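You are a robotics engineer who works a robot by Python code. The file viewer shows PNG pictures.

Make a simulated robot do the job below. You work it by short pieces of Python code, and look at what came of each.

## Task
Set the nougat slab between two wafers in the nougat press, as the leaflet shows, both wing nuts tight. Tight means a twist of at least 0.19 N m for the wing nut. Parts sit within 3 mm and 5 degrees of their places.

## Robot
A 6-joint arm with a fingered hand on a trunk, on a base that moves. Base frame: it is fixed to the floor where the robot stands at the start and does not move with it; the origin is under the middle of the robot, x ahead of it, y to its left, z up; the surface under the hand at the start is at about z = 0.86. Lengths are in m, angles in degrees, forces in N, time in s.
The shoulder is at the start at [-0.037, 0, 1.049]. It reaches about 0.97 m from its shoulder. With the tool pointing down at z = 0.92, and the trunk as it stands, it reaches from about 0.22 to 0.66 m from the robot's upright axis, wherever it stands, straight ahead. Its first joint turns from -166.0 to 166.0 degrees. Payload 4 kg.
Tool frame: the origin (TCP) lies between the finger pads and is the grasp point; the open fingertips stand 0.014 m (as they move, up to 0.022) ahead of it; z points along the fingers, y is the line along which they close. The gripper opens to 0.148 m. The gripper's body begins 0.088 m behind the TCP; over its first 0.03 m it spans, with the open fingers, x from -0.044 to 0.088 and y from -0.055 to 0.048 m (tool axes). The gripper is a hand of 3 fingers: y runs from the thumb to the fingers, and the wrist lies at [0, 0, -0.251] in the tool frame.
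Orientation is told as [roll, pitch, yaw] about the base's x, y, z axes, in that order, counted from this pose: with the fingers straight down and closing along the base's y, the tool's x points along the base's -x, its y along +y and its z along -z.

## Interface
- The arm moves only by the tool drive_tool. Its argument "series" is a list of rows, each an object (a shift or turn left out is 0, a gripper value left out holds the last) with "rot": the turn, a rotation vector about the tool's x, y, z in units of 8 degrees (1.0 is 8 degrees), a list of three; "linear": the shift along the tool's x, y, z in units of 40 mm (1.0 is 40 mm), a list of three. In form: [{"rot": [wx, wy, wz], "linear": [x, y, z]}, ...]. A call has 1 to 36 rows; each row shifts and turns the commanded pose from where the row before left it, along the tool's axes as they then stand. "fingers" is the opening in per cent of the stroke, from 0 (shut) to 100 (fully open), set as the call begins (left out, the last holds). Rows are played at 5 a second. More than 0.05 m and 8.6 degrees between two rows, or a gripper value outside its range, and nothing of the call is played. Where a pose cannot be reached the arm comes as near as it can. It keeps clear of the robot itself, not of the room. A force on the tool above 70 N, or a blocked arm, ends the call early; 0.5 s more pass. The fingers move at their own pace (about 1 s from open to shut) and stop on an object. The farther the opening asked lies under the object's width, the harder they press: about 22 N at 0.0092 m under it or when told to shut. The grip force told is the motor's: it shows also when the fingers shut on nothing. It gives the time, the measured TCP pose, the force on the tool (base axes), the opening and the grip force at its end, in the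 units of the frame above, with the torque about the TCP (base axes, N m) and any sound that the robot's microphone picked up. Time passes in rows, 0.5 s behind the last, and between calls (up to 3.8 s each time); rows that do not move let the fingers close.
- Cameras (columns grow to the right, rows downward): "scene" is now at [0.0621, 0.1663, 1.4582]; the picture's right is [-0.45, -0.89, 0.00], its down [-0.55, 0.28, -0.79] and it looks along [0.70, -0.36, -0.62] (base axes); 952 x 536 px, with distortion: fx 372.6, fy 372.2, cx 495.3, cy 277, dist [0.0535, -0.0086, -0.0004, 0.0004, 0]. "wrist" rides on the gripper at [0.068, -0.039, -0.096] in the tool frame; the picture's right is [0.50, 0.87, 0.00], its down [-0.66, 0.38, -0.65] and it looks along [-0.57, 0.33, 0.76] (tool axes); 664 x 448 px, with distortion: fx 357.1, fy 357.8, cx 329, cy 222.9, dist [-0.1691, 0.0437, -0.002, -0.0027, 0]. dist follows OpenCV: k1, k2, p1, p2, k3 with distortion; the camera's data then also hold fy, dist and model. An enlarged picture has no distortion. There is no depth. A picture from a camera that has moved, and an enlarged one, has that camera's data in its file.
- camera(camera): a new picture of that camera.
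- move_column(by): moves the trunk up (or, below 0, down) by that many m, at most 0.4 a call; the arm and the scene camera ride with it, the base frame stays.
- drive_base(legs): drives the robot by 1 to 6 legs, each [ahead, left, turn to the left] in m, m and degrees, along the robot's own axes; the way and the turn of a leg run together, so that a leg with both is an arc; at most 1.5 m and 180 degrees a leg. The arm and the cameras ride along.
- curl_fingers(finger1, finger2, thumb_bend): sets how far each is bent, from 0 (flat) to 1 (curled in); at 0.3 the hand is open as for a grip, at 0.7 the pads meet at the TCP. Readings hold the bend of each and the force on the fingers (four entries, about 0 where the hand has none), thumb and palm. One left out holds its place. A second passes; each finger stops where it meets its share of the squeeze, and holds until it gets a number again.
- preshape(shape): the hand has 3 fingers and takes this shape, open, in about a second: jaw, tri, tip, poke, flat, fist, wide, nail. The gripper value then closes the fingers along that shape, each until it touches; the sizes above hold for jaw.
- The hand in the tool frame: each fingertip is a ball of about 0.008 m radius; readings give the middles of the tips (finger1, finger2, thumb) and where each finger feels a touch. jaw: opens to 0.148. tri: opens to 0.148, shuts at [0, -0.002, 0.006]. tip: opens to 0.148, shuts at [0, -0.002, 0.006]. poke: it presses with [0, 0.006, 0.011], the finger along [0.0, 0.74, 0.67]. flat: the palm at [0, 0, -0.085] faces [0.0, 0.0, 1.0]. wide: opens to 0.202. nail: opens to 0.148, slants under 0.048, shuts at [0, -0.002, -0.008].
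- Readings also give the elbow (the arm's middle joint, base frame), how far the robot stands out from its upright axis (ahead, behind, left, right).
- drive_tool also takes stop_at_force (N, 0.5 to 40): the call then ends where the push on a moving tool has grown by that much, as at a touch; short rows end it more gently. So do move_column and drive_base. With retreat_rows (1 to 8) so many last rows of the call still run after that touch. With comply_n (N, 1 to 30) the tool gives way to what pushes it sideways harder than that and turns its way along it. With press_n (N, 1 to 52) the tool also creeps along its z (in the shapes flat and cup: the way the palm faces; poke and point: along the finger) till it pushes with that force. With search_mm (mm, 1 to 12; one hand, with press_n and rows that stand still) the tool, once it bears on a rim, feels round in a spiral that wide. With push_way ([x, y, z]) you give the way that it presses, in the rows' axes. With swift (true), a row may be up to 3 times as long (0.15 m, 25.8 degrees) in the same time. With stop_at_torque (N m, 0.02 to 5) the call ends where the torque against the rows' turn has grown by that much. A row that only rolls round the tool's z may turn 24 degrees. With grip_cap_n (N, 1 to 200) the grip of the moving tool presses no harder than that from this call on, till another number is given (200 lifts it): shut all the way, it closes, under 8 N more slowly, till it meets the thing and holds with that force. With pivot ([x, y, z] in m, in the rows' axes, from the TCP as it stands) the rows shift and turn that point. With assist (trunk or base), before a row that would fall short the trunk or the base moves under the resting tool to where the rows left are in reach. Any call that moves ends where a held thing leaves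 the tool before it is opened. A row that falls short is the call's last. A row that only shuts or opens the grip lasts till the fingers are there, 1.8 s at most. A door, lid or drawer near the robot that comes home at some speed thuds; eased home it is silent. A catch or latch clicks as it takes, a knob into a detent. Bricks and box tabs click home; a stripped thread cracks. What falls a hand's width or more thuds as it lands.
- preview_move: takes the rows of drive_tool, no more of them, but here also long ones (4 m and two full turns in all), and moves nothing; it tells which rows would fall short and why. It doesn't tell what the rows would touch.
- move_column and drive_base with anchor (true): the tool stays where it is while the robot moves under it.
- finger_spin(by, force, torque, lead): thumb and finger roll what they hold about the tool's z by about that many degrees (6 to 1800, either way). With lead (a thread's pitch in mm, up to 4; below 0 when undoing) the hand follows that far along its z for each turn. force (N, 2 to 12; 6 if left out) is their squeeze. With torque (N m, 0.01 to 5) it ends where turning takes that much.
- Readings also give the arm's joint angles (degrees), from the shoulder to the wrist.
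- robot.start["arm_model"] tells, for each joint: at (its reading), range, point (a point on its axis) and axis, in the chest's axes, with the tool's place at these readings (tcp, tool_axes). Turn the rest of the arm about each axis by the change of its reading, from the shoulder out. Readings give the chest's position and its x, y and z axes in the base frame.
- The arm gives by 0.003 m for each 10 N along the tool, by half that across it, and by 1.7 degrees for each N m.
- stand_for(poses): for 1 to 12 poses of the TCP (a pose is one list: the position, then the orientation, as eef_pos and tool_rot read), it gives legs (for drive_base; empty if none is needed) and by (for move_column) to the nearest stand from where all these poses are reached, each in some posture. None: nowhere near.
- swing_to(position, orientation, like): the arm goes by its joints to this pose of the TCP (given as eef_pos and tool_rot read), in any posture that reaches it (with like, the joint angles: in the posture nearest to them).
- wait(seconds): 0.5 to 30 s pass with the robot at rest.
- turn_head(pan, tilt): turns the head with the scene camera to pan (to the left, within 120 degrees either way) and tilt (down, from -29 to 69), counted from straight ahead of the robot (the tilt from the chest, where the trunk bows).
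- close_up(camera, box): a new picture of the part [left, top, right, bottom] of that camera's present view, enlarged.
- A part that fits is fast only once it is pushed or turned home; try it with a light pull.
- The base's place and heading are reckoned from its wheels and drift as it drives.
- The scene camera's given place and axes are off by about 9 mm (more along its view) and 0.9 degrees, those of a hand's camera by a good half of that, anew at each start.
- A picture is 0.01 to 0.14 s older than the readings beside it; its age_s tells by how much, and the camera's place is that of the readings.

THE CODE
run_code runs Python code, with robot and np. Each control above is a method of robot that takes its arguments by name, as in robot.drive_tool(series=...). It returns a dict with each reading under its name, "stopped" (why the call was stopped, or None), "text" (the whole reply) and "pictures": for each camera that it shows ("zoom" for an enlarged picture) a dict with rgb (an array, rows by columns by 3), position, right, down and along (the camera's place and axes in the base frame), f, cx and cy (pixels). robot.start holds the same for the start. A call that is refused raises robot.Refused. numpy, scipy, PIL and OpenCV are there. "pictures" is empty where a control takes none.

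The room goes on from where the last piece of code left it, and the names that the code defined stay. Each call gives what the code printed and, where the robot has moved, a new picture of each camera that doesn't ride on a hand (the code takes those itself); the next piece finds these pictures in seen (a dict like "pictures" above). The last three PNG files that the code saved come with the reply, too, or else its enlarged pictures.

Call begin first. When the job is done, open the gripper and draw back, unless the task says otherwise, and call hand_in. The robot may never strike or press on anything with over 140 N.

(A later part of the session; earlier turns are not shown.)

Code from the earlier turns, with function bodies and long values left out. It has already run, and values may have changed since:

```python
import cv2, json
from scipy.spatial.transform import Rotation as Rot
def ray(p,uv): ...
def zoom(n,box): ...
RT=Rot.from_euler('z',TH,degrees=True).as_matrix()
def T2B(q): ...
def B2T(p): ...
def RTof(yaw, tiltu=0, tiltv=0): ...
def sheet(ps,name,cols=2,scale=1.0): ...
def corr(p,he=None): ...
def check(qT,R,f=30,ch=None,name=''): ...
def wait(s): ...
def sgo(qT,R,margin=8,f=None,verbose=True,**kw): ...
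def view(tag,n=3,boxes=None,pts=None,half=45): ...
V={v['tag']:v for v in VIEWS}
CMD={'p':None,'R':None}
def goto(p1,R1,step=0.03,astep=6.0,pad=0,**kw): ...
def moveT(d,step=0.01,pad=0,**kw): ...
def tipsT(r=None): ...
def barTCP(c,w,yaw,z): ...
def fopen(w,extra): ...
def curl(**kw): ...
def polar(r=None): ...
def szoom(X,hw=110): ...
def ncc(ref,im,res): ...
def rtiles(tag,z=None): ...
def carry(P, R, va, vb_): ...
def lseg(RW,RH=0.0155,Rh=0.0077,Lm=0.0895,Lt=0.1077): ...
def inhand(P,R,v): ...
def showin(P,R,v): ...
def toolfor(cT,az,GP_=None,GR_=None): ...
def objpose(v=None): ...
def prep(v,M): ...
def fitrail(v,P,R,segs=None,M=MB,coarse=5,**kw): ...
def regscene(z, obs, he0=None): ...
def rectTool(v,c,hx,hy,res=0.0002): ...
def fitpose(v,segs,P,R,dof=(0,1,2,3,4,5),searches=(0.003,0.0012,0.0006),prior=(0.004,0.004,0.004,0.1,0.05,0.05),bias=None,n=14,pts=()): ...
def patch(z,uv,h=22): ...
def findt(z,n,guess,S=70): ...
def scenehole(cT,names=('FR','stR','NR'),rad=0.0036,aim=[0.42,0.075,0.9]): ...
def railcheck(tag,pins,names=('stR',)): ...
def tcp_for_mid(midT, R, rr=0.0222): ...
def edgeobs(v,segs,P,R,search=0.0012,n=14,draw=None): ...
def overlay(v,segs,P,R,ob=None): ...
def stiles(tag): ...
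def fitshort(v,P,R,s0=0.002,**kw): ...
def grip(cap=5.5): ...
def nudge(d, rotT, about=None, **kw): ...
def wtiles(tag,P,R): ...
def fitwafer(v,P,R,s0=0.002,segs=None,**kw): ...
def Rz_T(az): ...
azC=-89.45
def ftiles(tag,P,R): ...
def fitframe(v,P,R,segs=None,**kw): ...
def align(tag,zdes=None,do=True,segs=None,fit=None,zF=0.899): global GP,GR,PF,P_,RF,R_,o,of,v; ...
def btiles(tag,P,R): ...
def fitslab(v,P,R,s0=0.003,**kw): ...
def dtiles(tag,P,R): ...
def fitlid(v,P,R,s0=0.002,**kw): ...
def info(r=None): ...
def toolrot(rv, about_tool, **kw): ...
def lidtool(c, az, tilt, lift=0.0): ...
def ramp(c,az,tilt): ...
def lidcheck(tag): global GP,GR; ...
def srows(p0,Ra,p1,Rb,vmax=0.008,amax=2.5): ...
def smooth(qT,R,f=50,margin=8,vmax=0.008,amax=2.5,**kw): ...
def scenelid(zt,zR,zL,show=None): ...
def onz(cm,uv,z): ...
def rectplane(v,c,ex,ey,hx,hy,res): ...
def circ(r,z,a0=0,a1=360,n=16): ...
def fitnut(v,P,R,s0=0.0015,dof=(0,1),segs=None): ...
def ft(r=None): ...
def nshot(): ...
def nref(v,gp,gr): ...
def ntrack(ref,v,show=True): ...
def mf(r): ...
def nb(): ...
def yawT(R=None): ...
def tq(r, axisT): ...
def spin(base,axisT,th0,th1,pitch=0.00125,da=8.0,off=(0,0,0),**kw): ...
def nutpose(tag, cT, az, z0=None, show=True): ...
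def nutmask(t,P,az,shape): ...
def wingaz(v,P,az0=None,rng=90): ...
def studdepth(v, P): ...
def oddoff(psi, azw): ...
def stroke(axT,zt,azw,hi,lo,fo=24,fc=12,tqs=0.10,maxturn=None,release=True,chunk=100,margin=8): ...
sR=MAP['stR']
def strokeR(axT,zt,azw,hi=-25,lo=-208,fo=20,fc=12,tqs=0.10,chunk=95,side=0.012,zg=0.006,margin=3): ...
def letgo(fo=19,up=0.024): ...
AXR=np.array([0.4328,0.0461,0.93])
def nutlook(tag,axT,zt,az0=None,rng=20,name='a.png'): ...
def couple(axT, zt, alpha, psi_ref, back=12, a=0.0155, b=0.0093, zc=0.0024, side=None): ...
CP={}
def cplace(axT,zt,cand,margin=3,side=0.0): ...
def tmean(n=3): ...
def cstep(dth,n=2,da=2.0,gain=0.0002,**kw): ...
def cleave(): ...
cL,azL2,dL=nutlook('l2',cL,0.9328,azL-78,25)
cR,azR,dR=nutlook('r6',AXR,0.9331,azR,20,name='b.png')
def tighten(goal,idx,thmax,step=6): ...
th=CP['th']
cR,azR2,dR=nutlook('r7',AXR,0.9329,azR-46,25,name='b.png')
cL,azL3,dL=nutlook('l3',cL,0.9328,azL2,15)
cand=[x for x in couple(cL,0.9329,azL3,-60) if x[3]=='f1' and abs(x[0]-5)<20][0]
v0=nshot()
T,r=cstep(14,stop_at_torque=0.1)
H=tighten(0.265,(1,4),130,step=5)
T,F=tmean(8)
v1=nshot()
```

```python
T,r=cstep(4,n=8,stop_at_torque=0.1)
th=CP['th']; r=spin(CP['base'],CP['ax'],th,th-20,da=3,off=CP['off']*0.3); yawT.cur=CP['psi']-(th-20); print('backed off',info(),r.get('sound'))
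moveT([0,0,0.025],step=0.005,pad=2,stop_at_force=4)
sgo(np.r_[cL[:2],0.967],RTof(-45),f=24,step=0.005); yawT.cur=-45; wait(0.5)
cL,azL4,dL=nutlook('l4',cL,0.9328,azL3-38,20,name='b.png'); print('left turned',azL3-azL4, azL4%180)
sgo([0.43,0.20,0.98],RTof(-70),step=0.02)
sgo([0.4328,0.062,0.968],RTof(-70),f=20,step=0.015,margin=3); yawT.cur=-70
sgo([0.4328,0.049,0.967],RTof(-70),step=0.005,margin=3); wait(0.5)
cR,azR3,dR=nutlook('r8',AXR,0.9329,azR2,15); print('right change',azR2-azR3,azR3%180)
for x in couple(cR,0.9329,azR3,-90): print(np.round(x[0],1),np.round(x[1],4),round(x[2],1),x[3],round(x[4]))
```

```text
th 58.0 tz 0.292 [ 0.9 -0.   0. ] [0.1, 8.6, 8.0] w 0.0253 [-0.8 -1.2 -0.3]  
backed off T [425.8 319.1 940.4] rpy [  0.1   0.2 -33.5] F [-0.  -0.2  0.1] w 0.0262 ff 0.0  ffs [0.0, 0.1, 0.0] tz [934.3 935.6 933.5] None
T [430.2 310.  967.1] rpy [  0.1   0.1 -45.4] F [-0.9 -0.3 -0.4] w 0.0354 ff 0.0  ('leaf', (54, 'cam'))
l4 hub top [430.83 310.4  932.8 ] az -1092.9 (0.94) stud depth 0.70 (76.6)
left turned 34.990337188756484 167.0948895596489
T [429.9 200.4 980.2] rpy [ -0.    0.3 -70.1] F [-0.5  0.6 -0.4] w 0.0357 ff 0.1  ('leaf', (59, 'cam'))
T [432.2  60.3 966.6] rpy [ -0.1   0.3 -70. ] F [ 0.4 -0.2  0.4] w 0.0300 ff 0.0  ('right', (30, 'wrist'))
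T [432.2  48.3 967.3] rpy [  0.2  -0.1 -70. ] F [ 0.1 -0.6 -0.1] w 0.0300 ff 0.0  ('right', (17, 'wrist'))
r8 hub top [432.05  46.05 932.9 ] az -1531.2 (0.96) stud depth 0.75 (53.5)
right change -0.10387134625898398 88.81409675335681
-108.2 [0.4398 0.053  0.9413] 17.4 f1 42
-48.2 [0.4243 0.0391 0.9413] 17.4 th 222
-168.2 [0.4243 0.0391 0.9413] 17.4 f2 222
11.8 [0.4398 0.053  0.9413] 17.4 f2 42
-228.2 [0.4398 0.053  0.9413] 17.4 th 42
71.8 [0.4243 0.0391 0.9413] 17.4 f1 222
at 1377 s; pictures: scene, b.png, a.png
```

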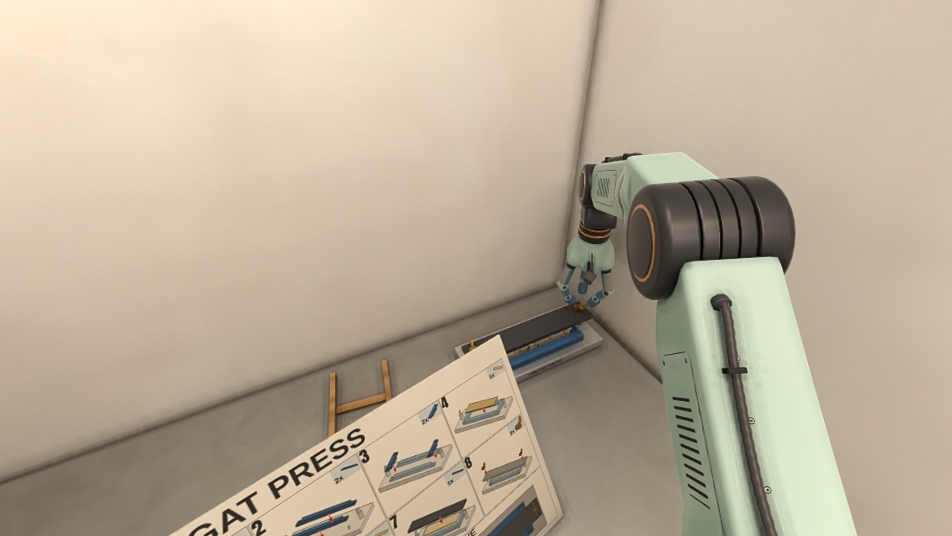

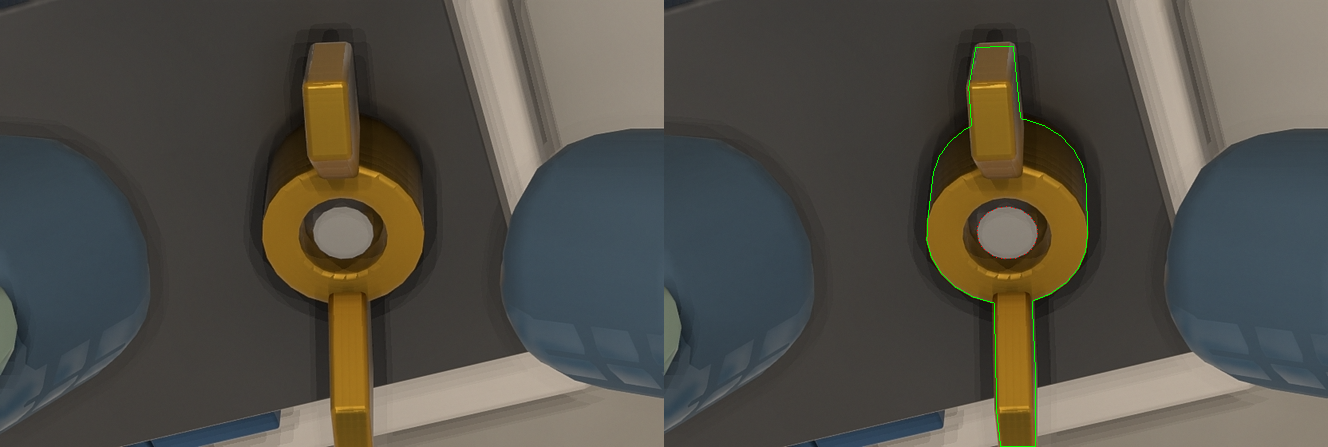

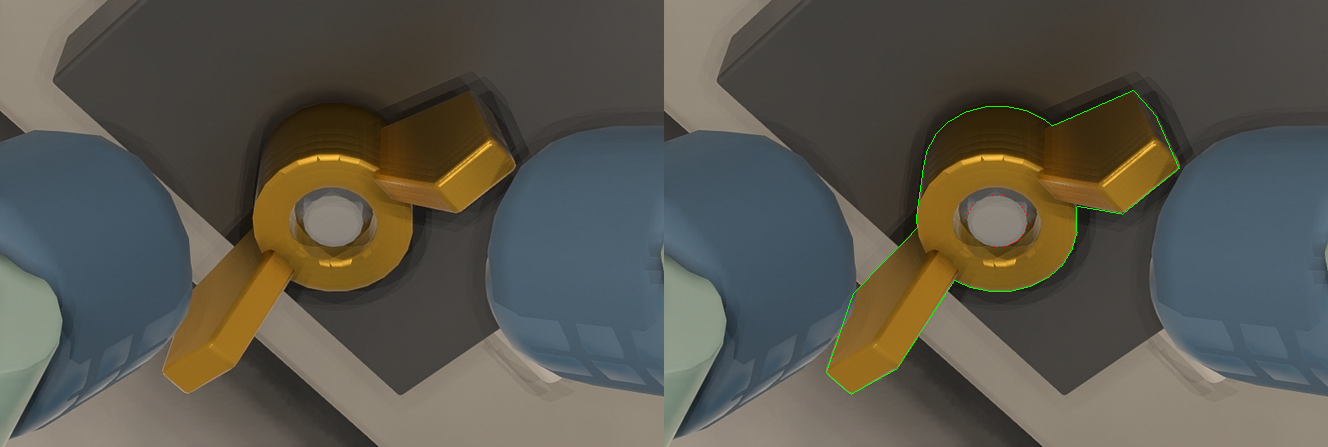

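```python
cand=[x for x in couple(cR,0.9329,azR3,-90) if x[3]=='f1' and abs(x[0]+108)<10][0]
cplace(cR,0.9329,cand,side=0.006)
T,r=cstep(15,stop_at_torque=0.1)
for i in range(8):
    T,r=cstep(2,n=3,stop_at_torque=0.12,stop_at_force=9)
    if T>0.225 or r['stopped'] or r.get('sound'): break
T,F=tmean(6); print('mean torque %.3f'%T,F)
th=CP['th']; r=spin(CP['base'],CP['ax'],th,max(0,th-20),da=3,off=CP['off']*0.3); yawT.cur=CP['psi']-max(0,th-20); print('backed off',info(),r.get('sound'))
moveT([0,0,0.025],step=0.005,pad=2,stop_at_force=4)
sgo([0.4328,0.058,0.967],CMD['R'],step=0.005,margin=3)
sgo([0.4328,0.058,0.967],RTof(-70),margin=3); sgo([0.4328,0.049,0.967],RTof(-70),f=20,step=0.005,margin=3); yawT.cur=-70; wait(0.5)
cR,azR4,dR=nutlook('r9',AXR,0.9329,azR3,15); print('right moved by',azR3-azR4)
```

```text
T [439.6  51.9 941.6] rpy [  -0.3   -0.  -108.3] F [-0.1  0.5 -0.3] w 0.0269 ff 0.0  ('right', (11, 'f2'))
th 15.0 tz 0.036 [1.1 0.1 0.3] [0.0, 1.7, 0.9] w 0.0234 [0. 0. 0.]  
th 17.0 tz 0.098 [ 1.1 -0.7  0.3] [0.0, 3.2, 1.9] w 0.0261 [0.2 0.  0. ]  
th 19.0 tz 0.103 [1.3 0.  0.4] [0.1, 4.1, 2.7] w 0.0265 [ 0.5 -0.1  0. ]  
th 21.0 tz 0.169 [ 0.4 -0.7  0.4] [0.1, 5.0, 4.3] w 0.0266 [ 0.7 -0.1  0. ]  
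th 23.0 tz 0.239 [-1.4 -0.9  0.6] [0.1, 5.8, 7.3] w 0.0260 [ 0.7 -0.4  0. ]  
mean torque 0.276 [-2.4317 -0.1033  0.27  ]
backed off T [440.9  52.9 942.6] rpy [   0.3    0.2 -111.6] F [ 0.2  1.1 -0.5] w 0.0255 ff 0.1  ffs [0.1, 0.1, 0.0] tz [936.4 935.8 936.5] None
T [432.4  57.  966.7] rpy [   0.4    0.2 -111.7] F [0.2 0.3 0.6] w 0.0253 ff 0.0  ('right', (12, 'f2'))
T [432.5  57.9 966.7] rpy [ -0.2   0.2 -69.9] F [-0.5 -0.4  0.4] w 0.0253 ff 0.0  ('right', (16, 'f2'))
T [433.   49.4 966.2] rpy [ -0.2   0.2 -70. ] F [ 0.8 -0.   0.2] w 0.0281 ff 0.0  ('right', (17, 'wrist'))
r9 hub top [432.69  45.72 932.9 ] az -1531.9 (0.95) stud depth 0.70 (52.2)
right moved by 0.6928524115921846
at 1407 s; pictures: scene, a.png
```

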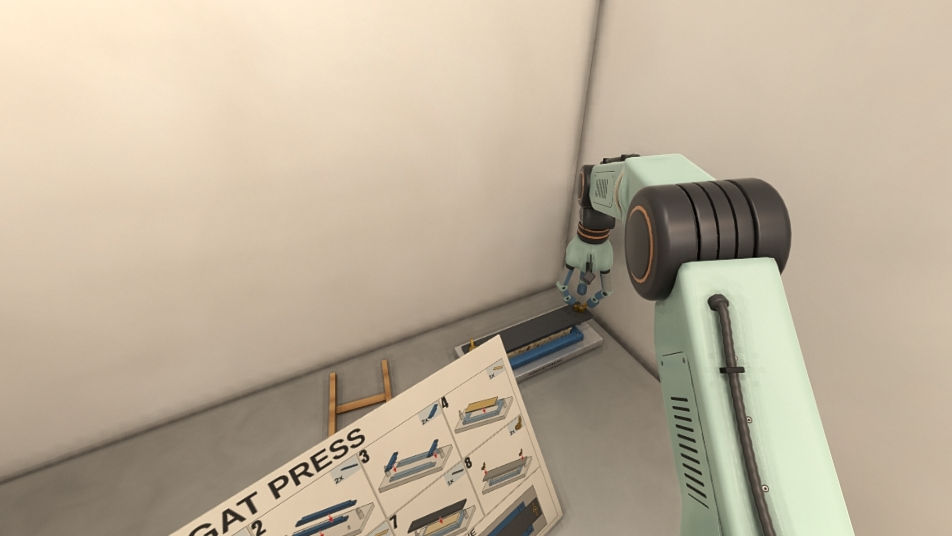

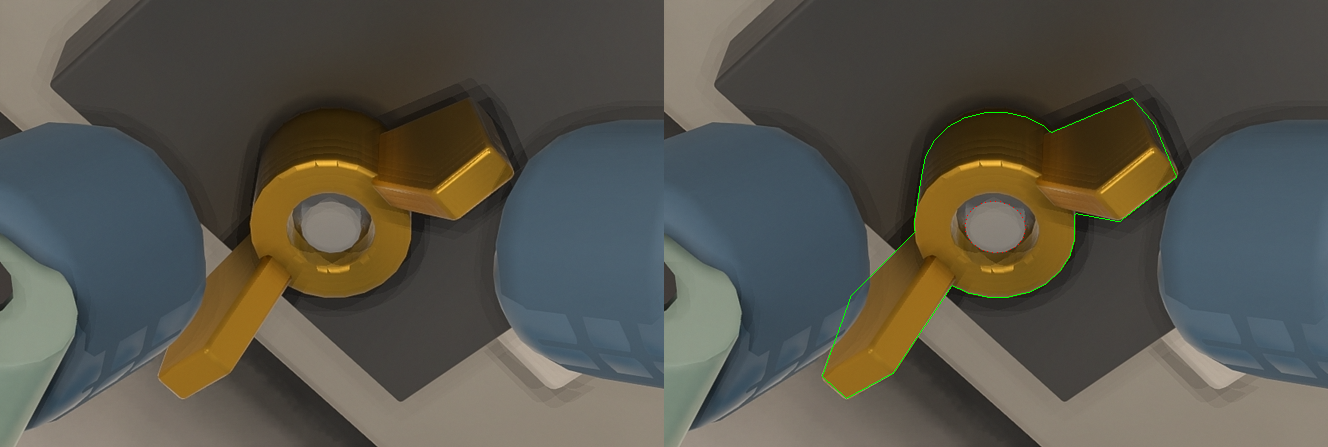

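```python
sgo([0.425,0.08,0.99],RTof(-70),step=0.01,margin=3)
sgo([0.30,0.15,0.99],RTof(-40),f=100,step=0.02)
Rv=RTof(-30,tiltu=18); check(np.array([0.27,0.165,0.905]),Rv,100)
sgo([0.27,0.165,0.95],Rv,step=0.02)
sgo([0.27,0.165,0.915],Rv,step=0.01,stop_at_force=4); wait(0.5); print(np.round(tipsT()*1000))
pts=[[0.4327,0.046,0.925],[0.43,0.31,0.925],[0.404,0.095,0.905],[0.404,0.26,0.905]]
v=view('f1',pts=pts,half=40)
sheet([v],'a.png',1); sheet(v['tiles'],'b.png',2)
sheet([szoom(T2B([0.43,0.17,0.915]),75)],'c.png',1)
```

```text
T [425.1  79.1 989.2] rpy [ -0.1   0.  -70. ] F [-0.2 -0.1  0.1] w 0.0281 ff 0.0  ('right', (27, 'wrist'))
T [301.  150.1 990. ] rpy [  0.2  -0.2 -40.2] F [-0.1 -0.6  0.7] w 0.1470 ff 0.0  ('right', (50, 'f2'))
 [0.27  0.165 0.905] q [  29    9  132   42   19 -127] err 0.0 {'back': (235, 'f2'), 'right': (105, 'th'), 'leaf': (77, 'f1')}
T [270.5 164.9 950.7] rpy [  9.1 -15.8 -31.4] F [ 0.3 -1.1  0. ] w 0.1470 ff 0.1  ('leaf', (74, 'f1'))
T [269.2 165.2 913.9] rpy [  9.2 -15.6 -31.4] F [ 0.   0.  -0.1] w 0.1470 ff 0.0  ('leaf', (74, 'f1'))
[[232. 236. 896.]
 [349. 165. 933.]
 [233.  94. 895.]]
at 1414 s; pictures: scene, a.png, b.png, c.png
```

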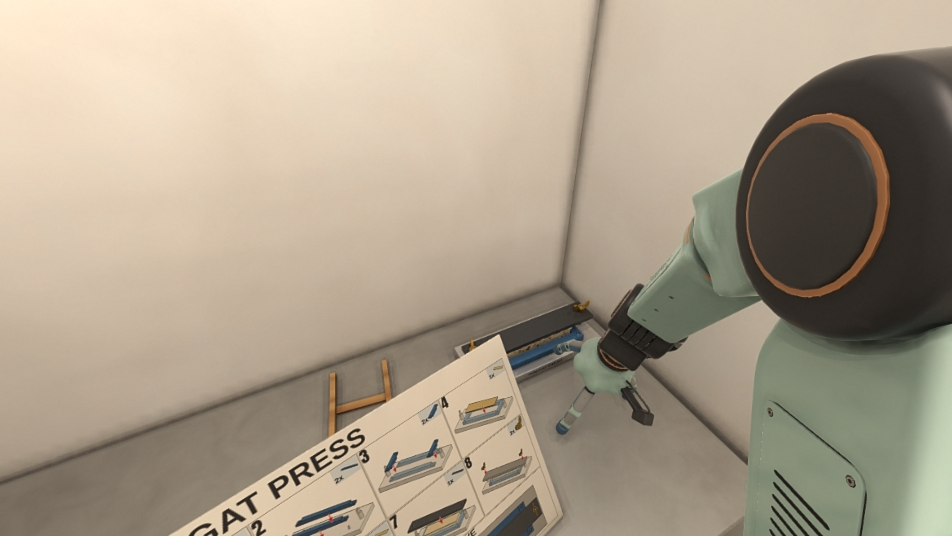

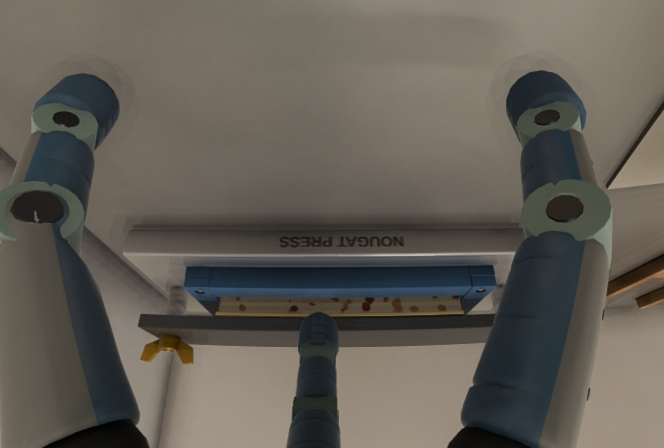

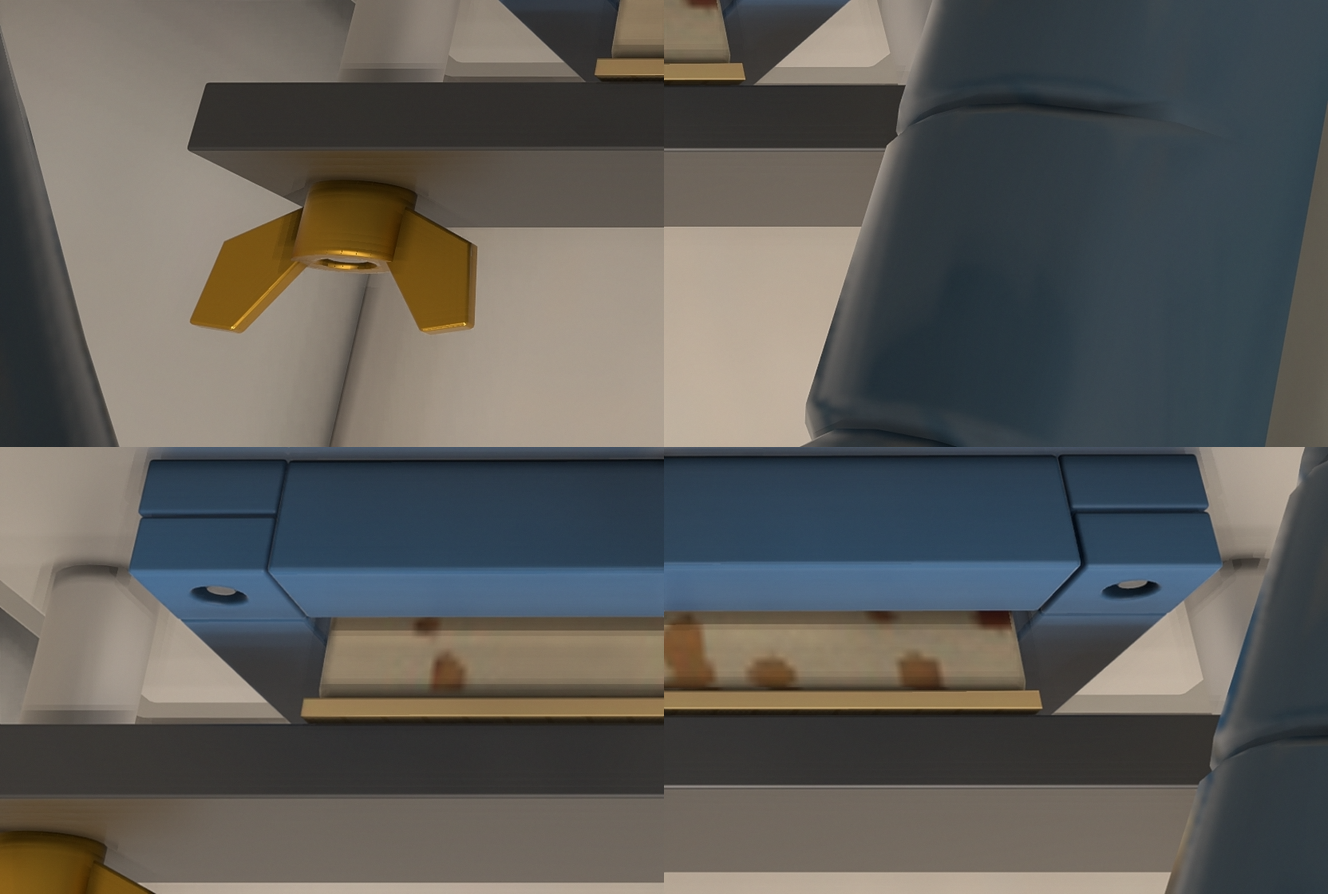

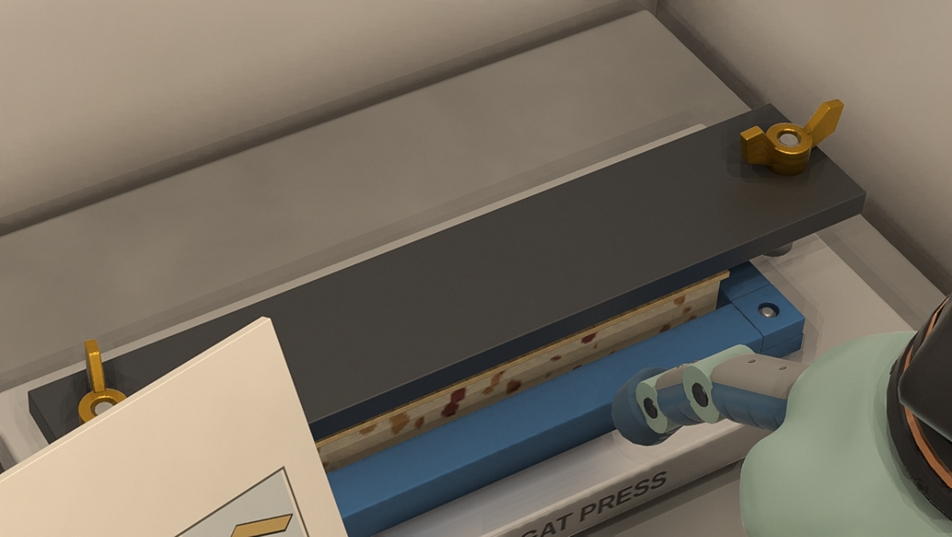

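```python
v=V['f1']; Rc=Rot.from_euler('z',azC,degrees=True).as_matrix()
def onu(cm,uv,u):
    d=RT.T@ray(cm,uv)[0]; o=B2T(cm['position']); return o+d*(u-o[0])/d[0]
tR,tL=corr(v['tiles'][2]),corr(v['tiles'][3])
wR=onu(tR,(303,700-448),0.4045); wL=onu(tL,(1040-664,691-448),0.4027); rR=onu(tR,(131,570-448),0.3853); rL=onu(tL,(1220-664,563-448),0.3832)
print('wafer ends',np.round(wR*1000,1),np.round(wL*1000,1),'mid v %.1f len %.1f'%((wR[1]+wL[1])*500,(wL[1]-wR[1])*1000))
print('rail ends',np.round(rR*1000,1),np.round(rL*1000,1),'mid v %.1f'%((rR[1]+rL[1])*500))
sR_=onu(tR,(324,660-448),0.406); sL_=onu(tL,(1021-664,660-448),0.4045); print('slab mid v %.1f len %.1f'%((sR_[1]+sL_[1])*500,(sL_[1]-sR_[1])*1000))
sgo([0.285,0.205,0.92],RTof(-22,tiltu=18),step=0.01,stop_at_force=4); wait(0.5)
v=view('f2',pts=[[0.43,0.31,0.925],[0.404,0.18,0.905]],half=42)
sheet([t['rgb'][::-1,::-1] for t in [v]+v['tiles']],'a.png',2)
```

```text
wafer ends [404.5  89.8 909.3] [402.7 266.6 909.2] mid v 178.2 len 176.8
rail ends [385.3  71.1 898.1] [383.2 285.7 898.2] mid v 178.4
slab mid v 178.3 len 174.3
T [283.5 204.8 919.5] rpy [  6.8 -16.6 -23.1] F [ 0.7 -0.6  0.5] w 0.1470 ff 0.1  ('leaf', (50, 'f1'))
at 1417 s; pictures: scene, a.png
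```

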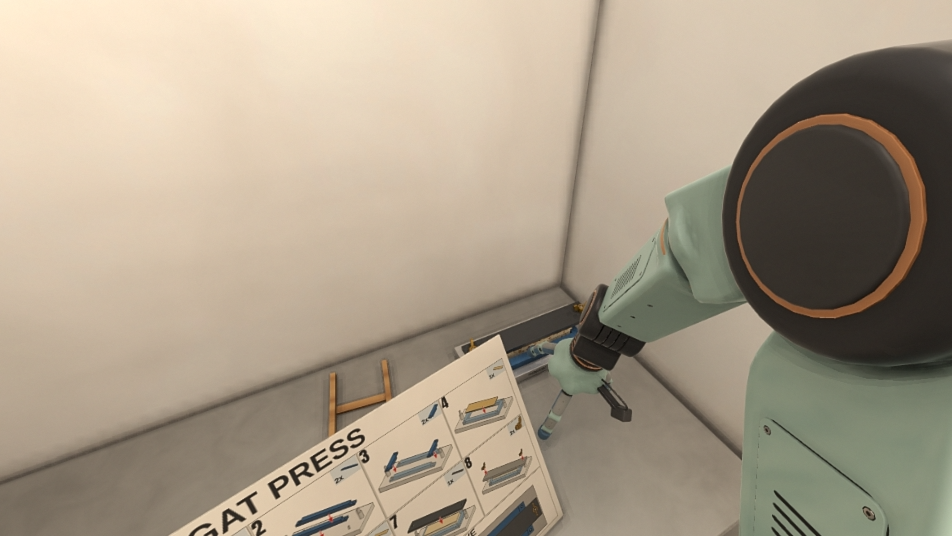

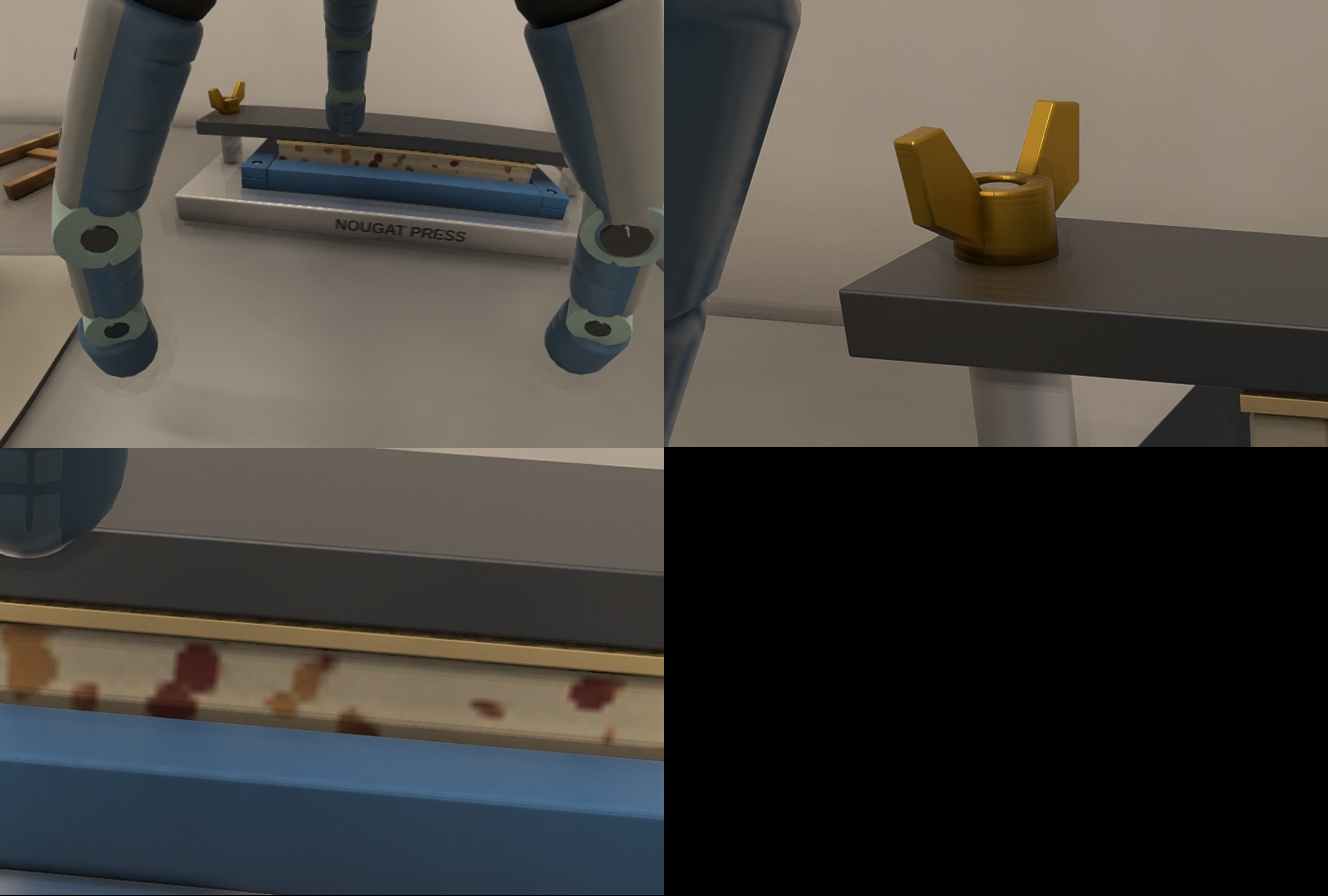

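```python
sgo([0.26,0.16,0.98],RTof(-35,tiltu=8),step=0.015)
sgo([0.19,0.14,1.03],RTof(-50),f=100,step=0.02); r=wait(1.0); print(info(),r.get('sound'))
sheet([szoom(T2B([0.43,0.17,0.915]),80)],'a.png',1)
sheet([zoom('scene',[380,400,600,524])],'b.png',1)
```

```text
T [260.9 160.1 981.3] rpy [  4.9  -6.5 -35.1] F [ 0.2 -0.5  0.3] w 0.1470 ff 0.1  ('leaf', (53, 'f1'))
T [ 190.1  139.  1031. ] rpy [  0.2  -0.  -50. ] F [-0.  -0.2 -0.2] w 0.1470 ff 0.1  ('leaf', (76, 'f1'))
T [ 189.9  139.3 1030.4] rpy [  0.1   0.1 -49.8] F [-1.1  0.6 -0.1] w 0.1470 ff 0.1  ffs [0.1, 0.1, 0.1] tz [1025.  1024.2 1023.4] None
at 1421 s; pictures: scene, a.png, b.png
```

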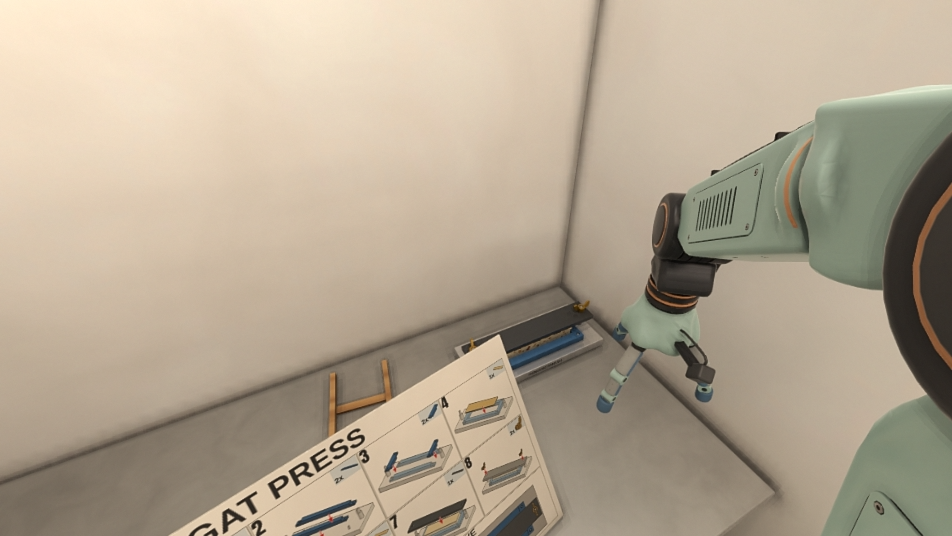

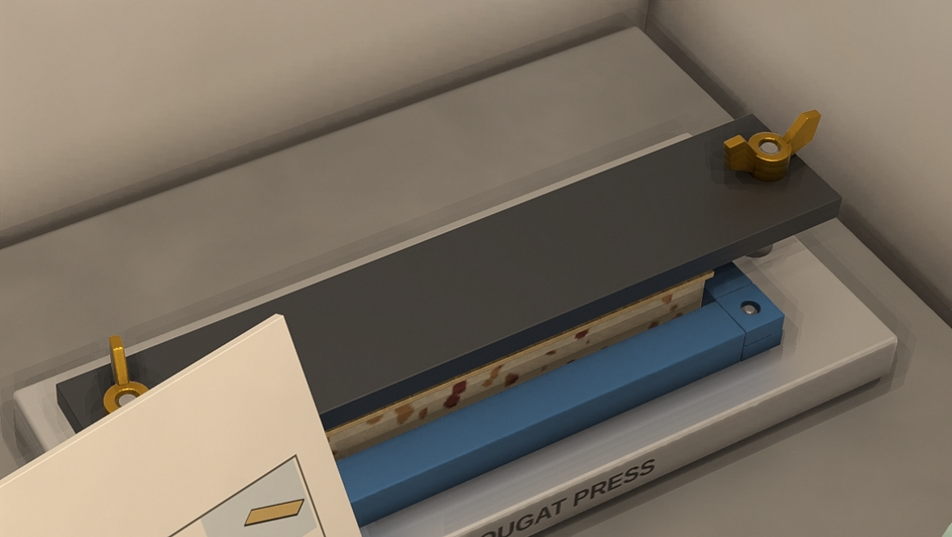

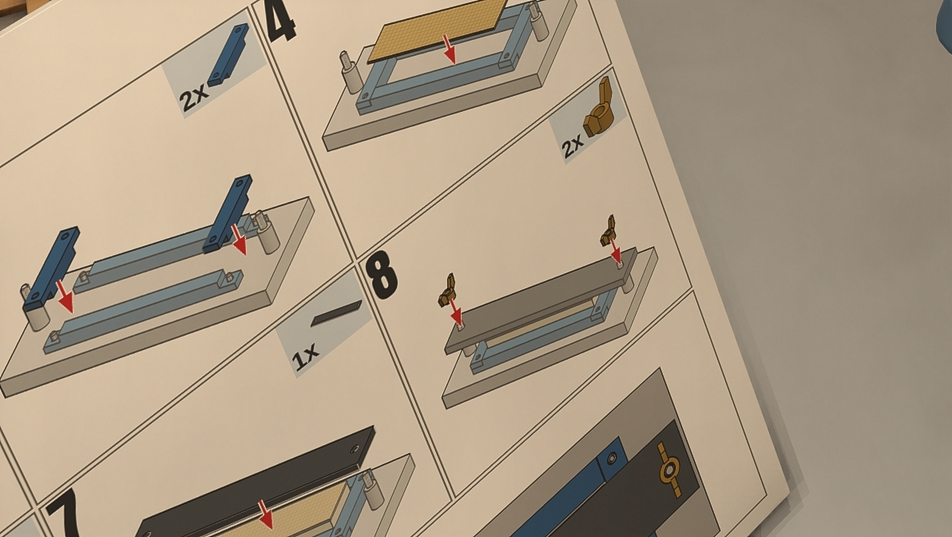

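Request:
hand_in()

```text
Handed in.
```

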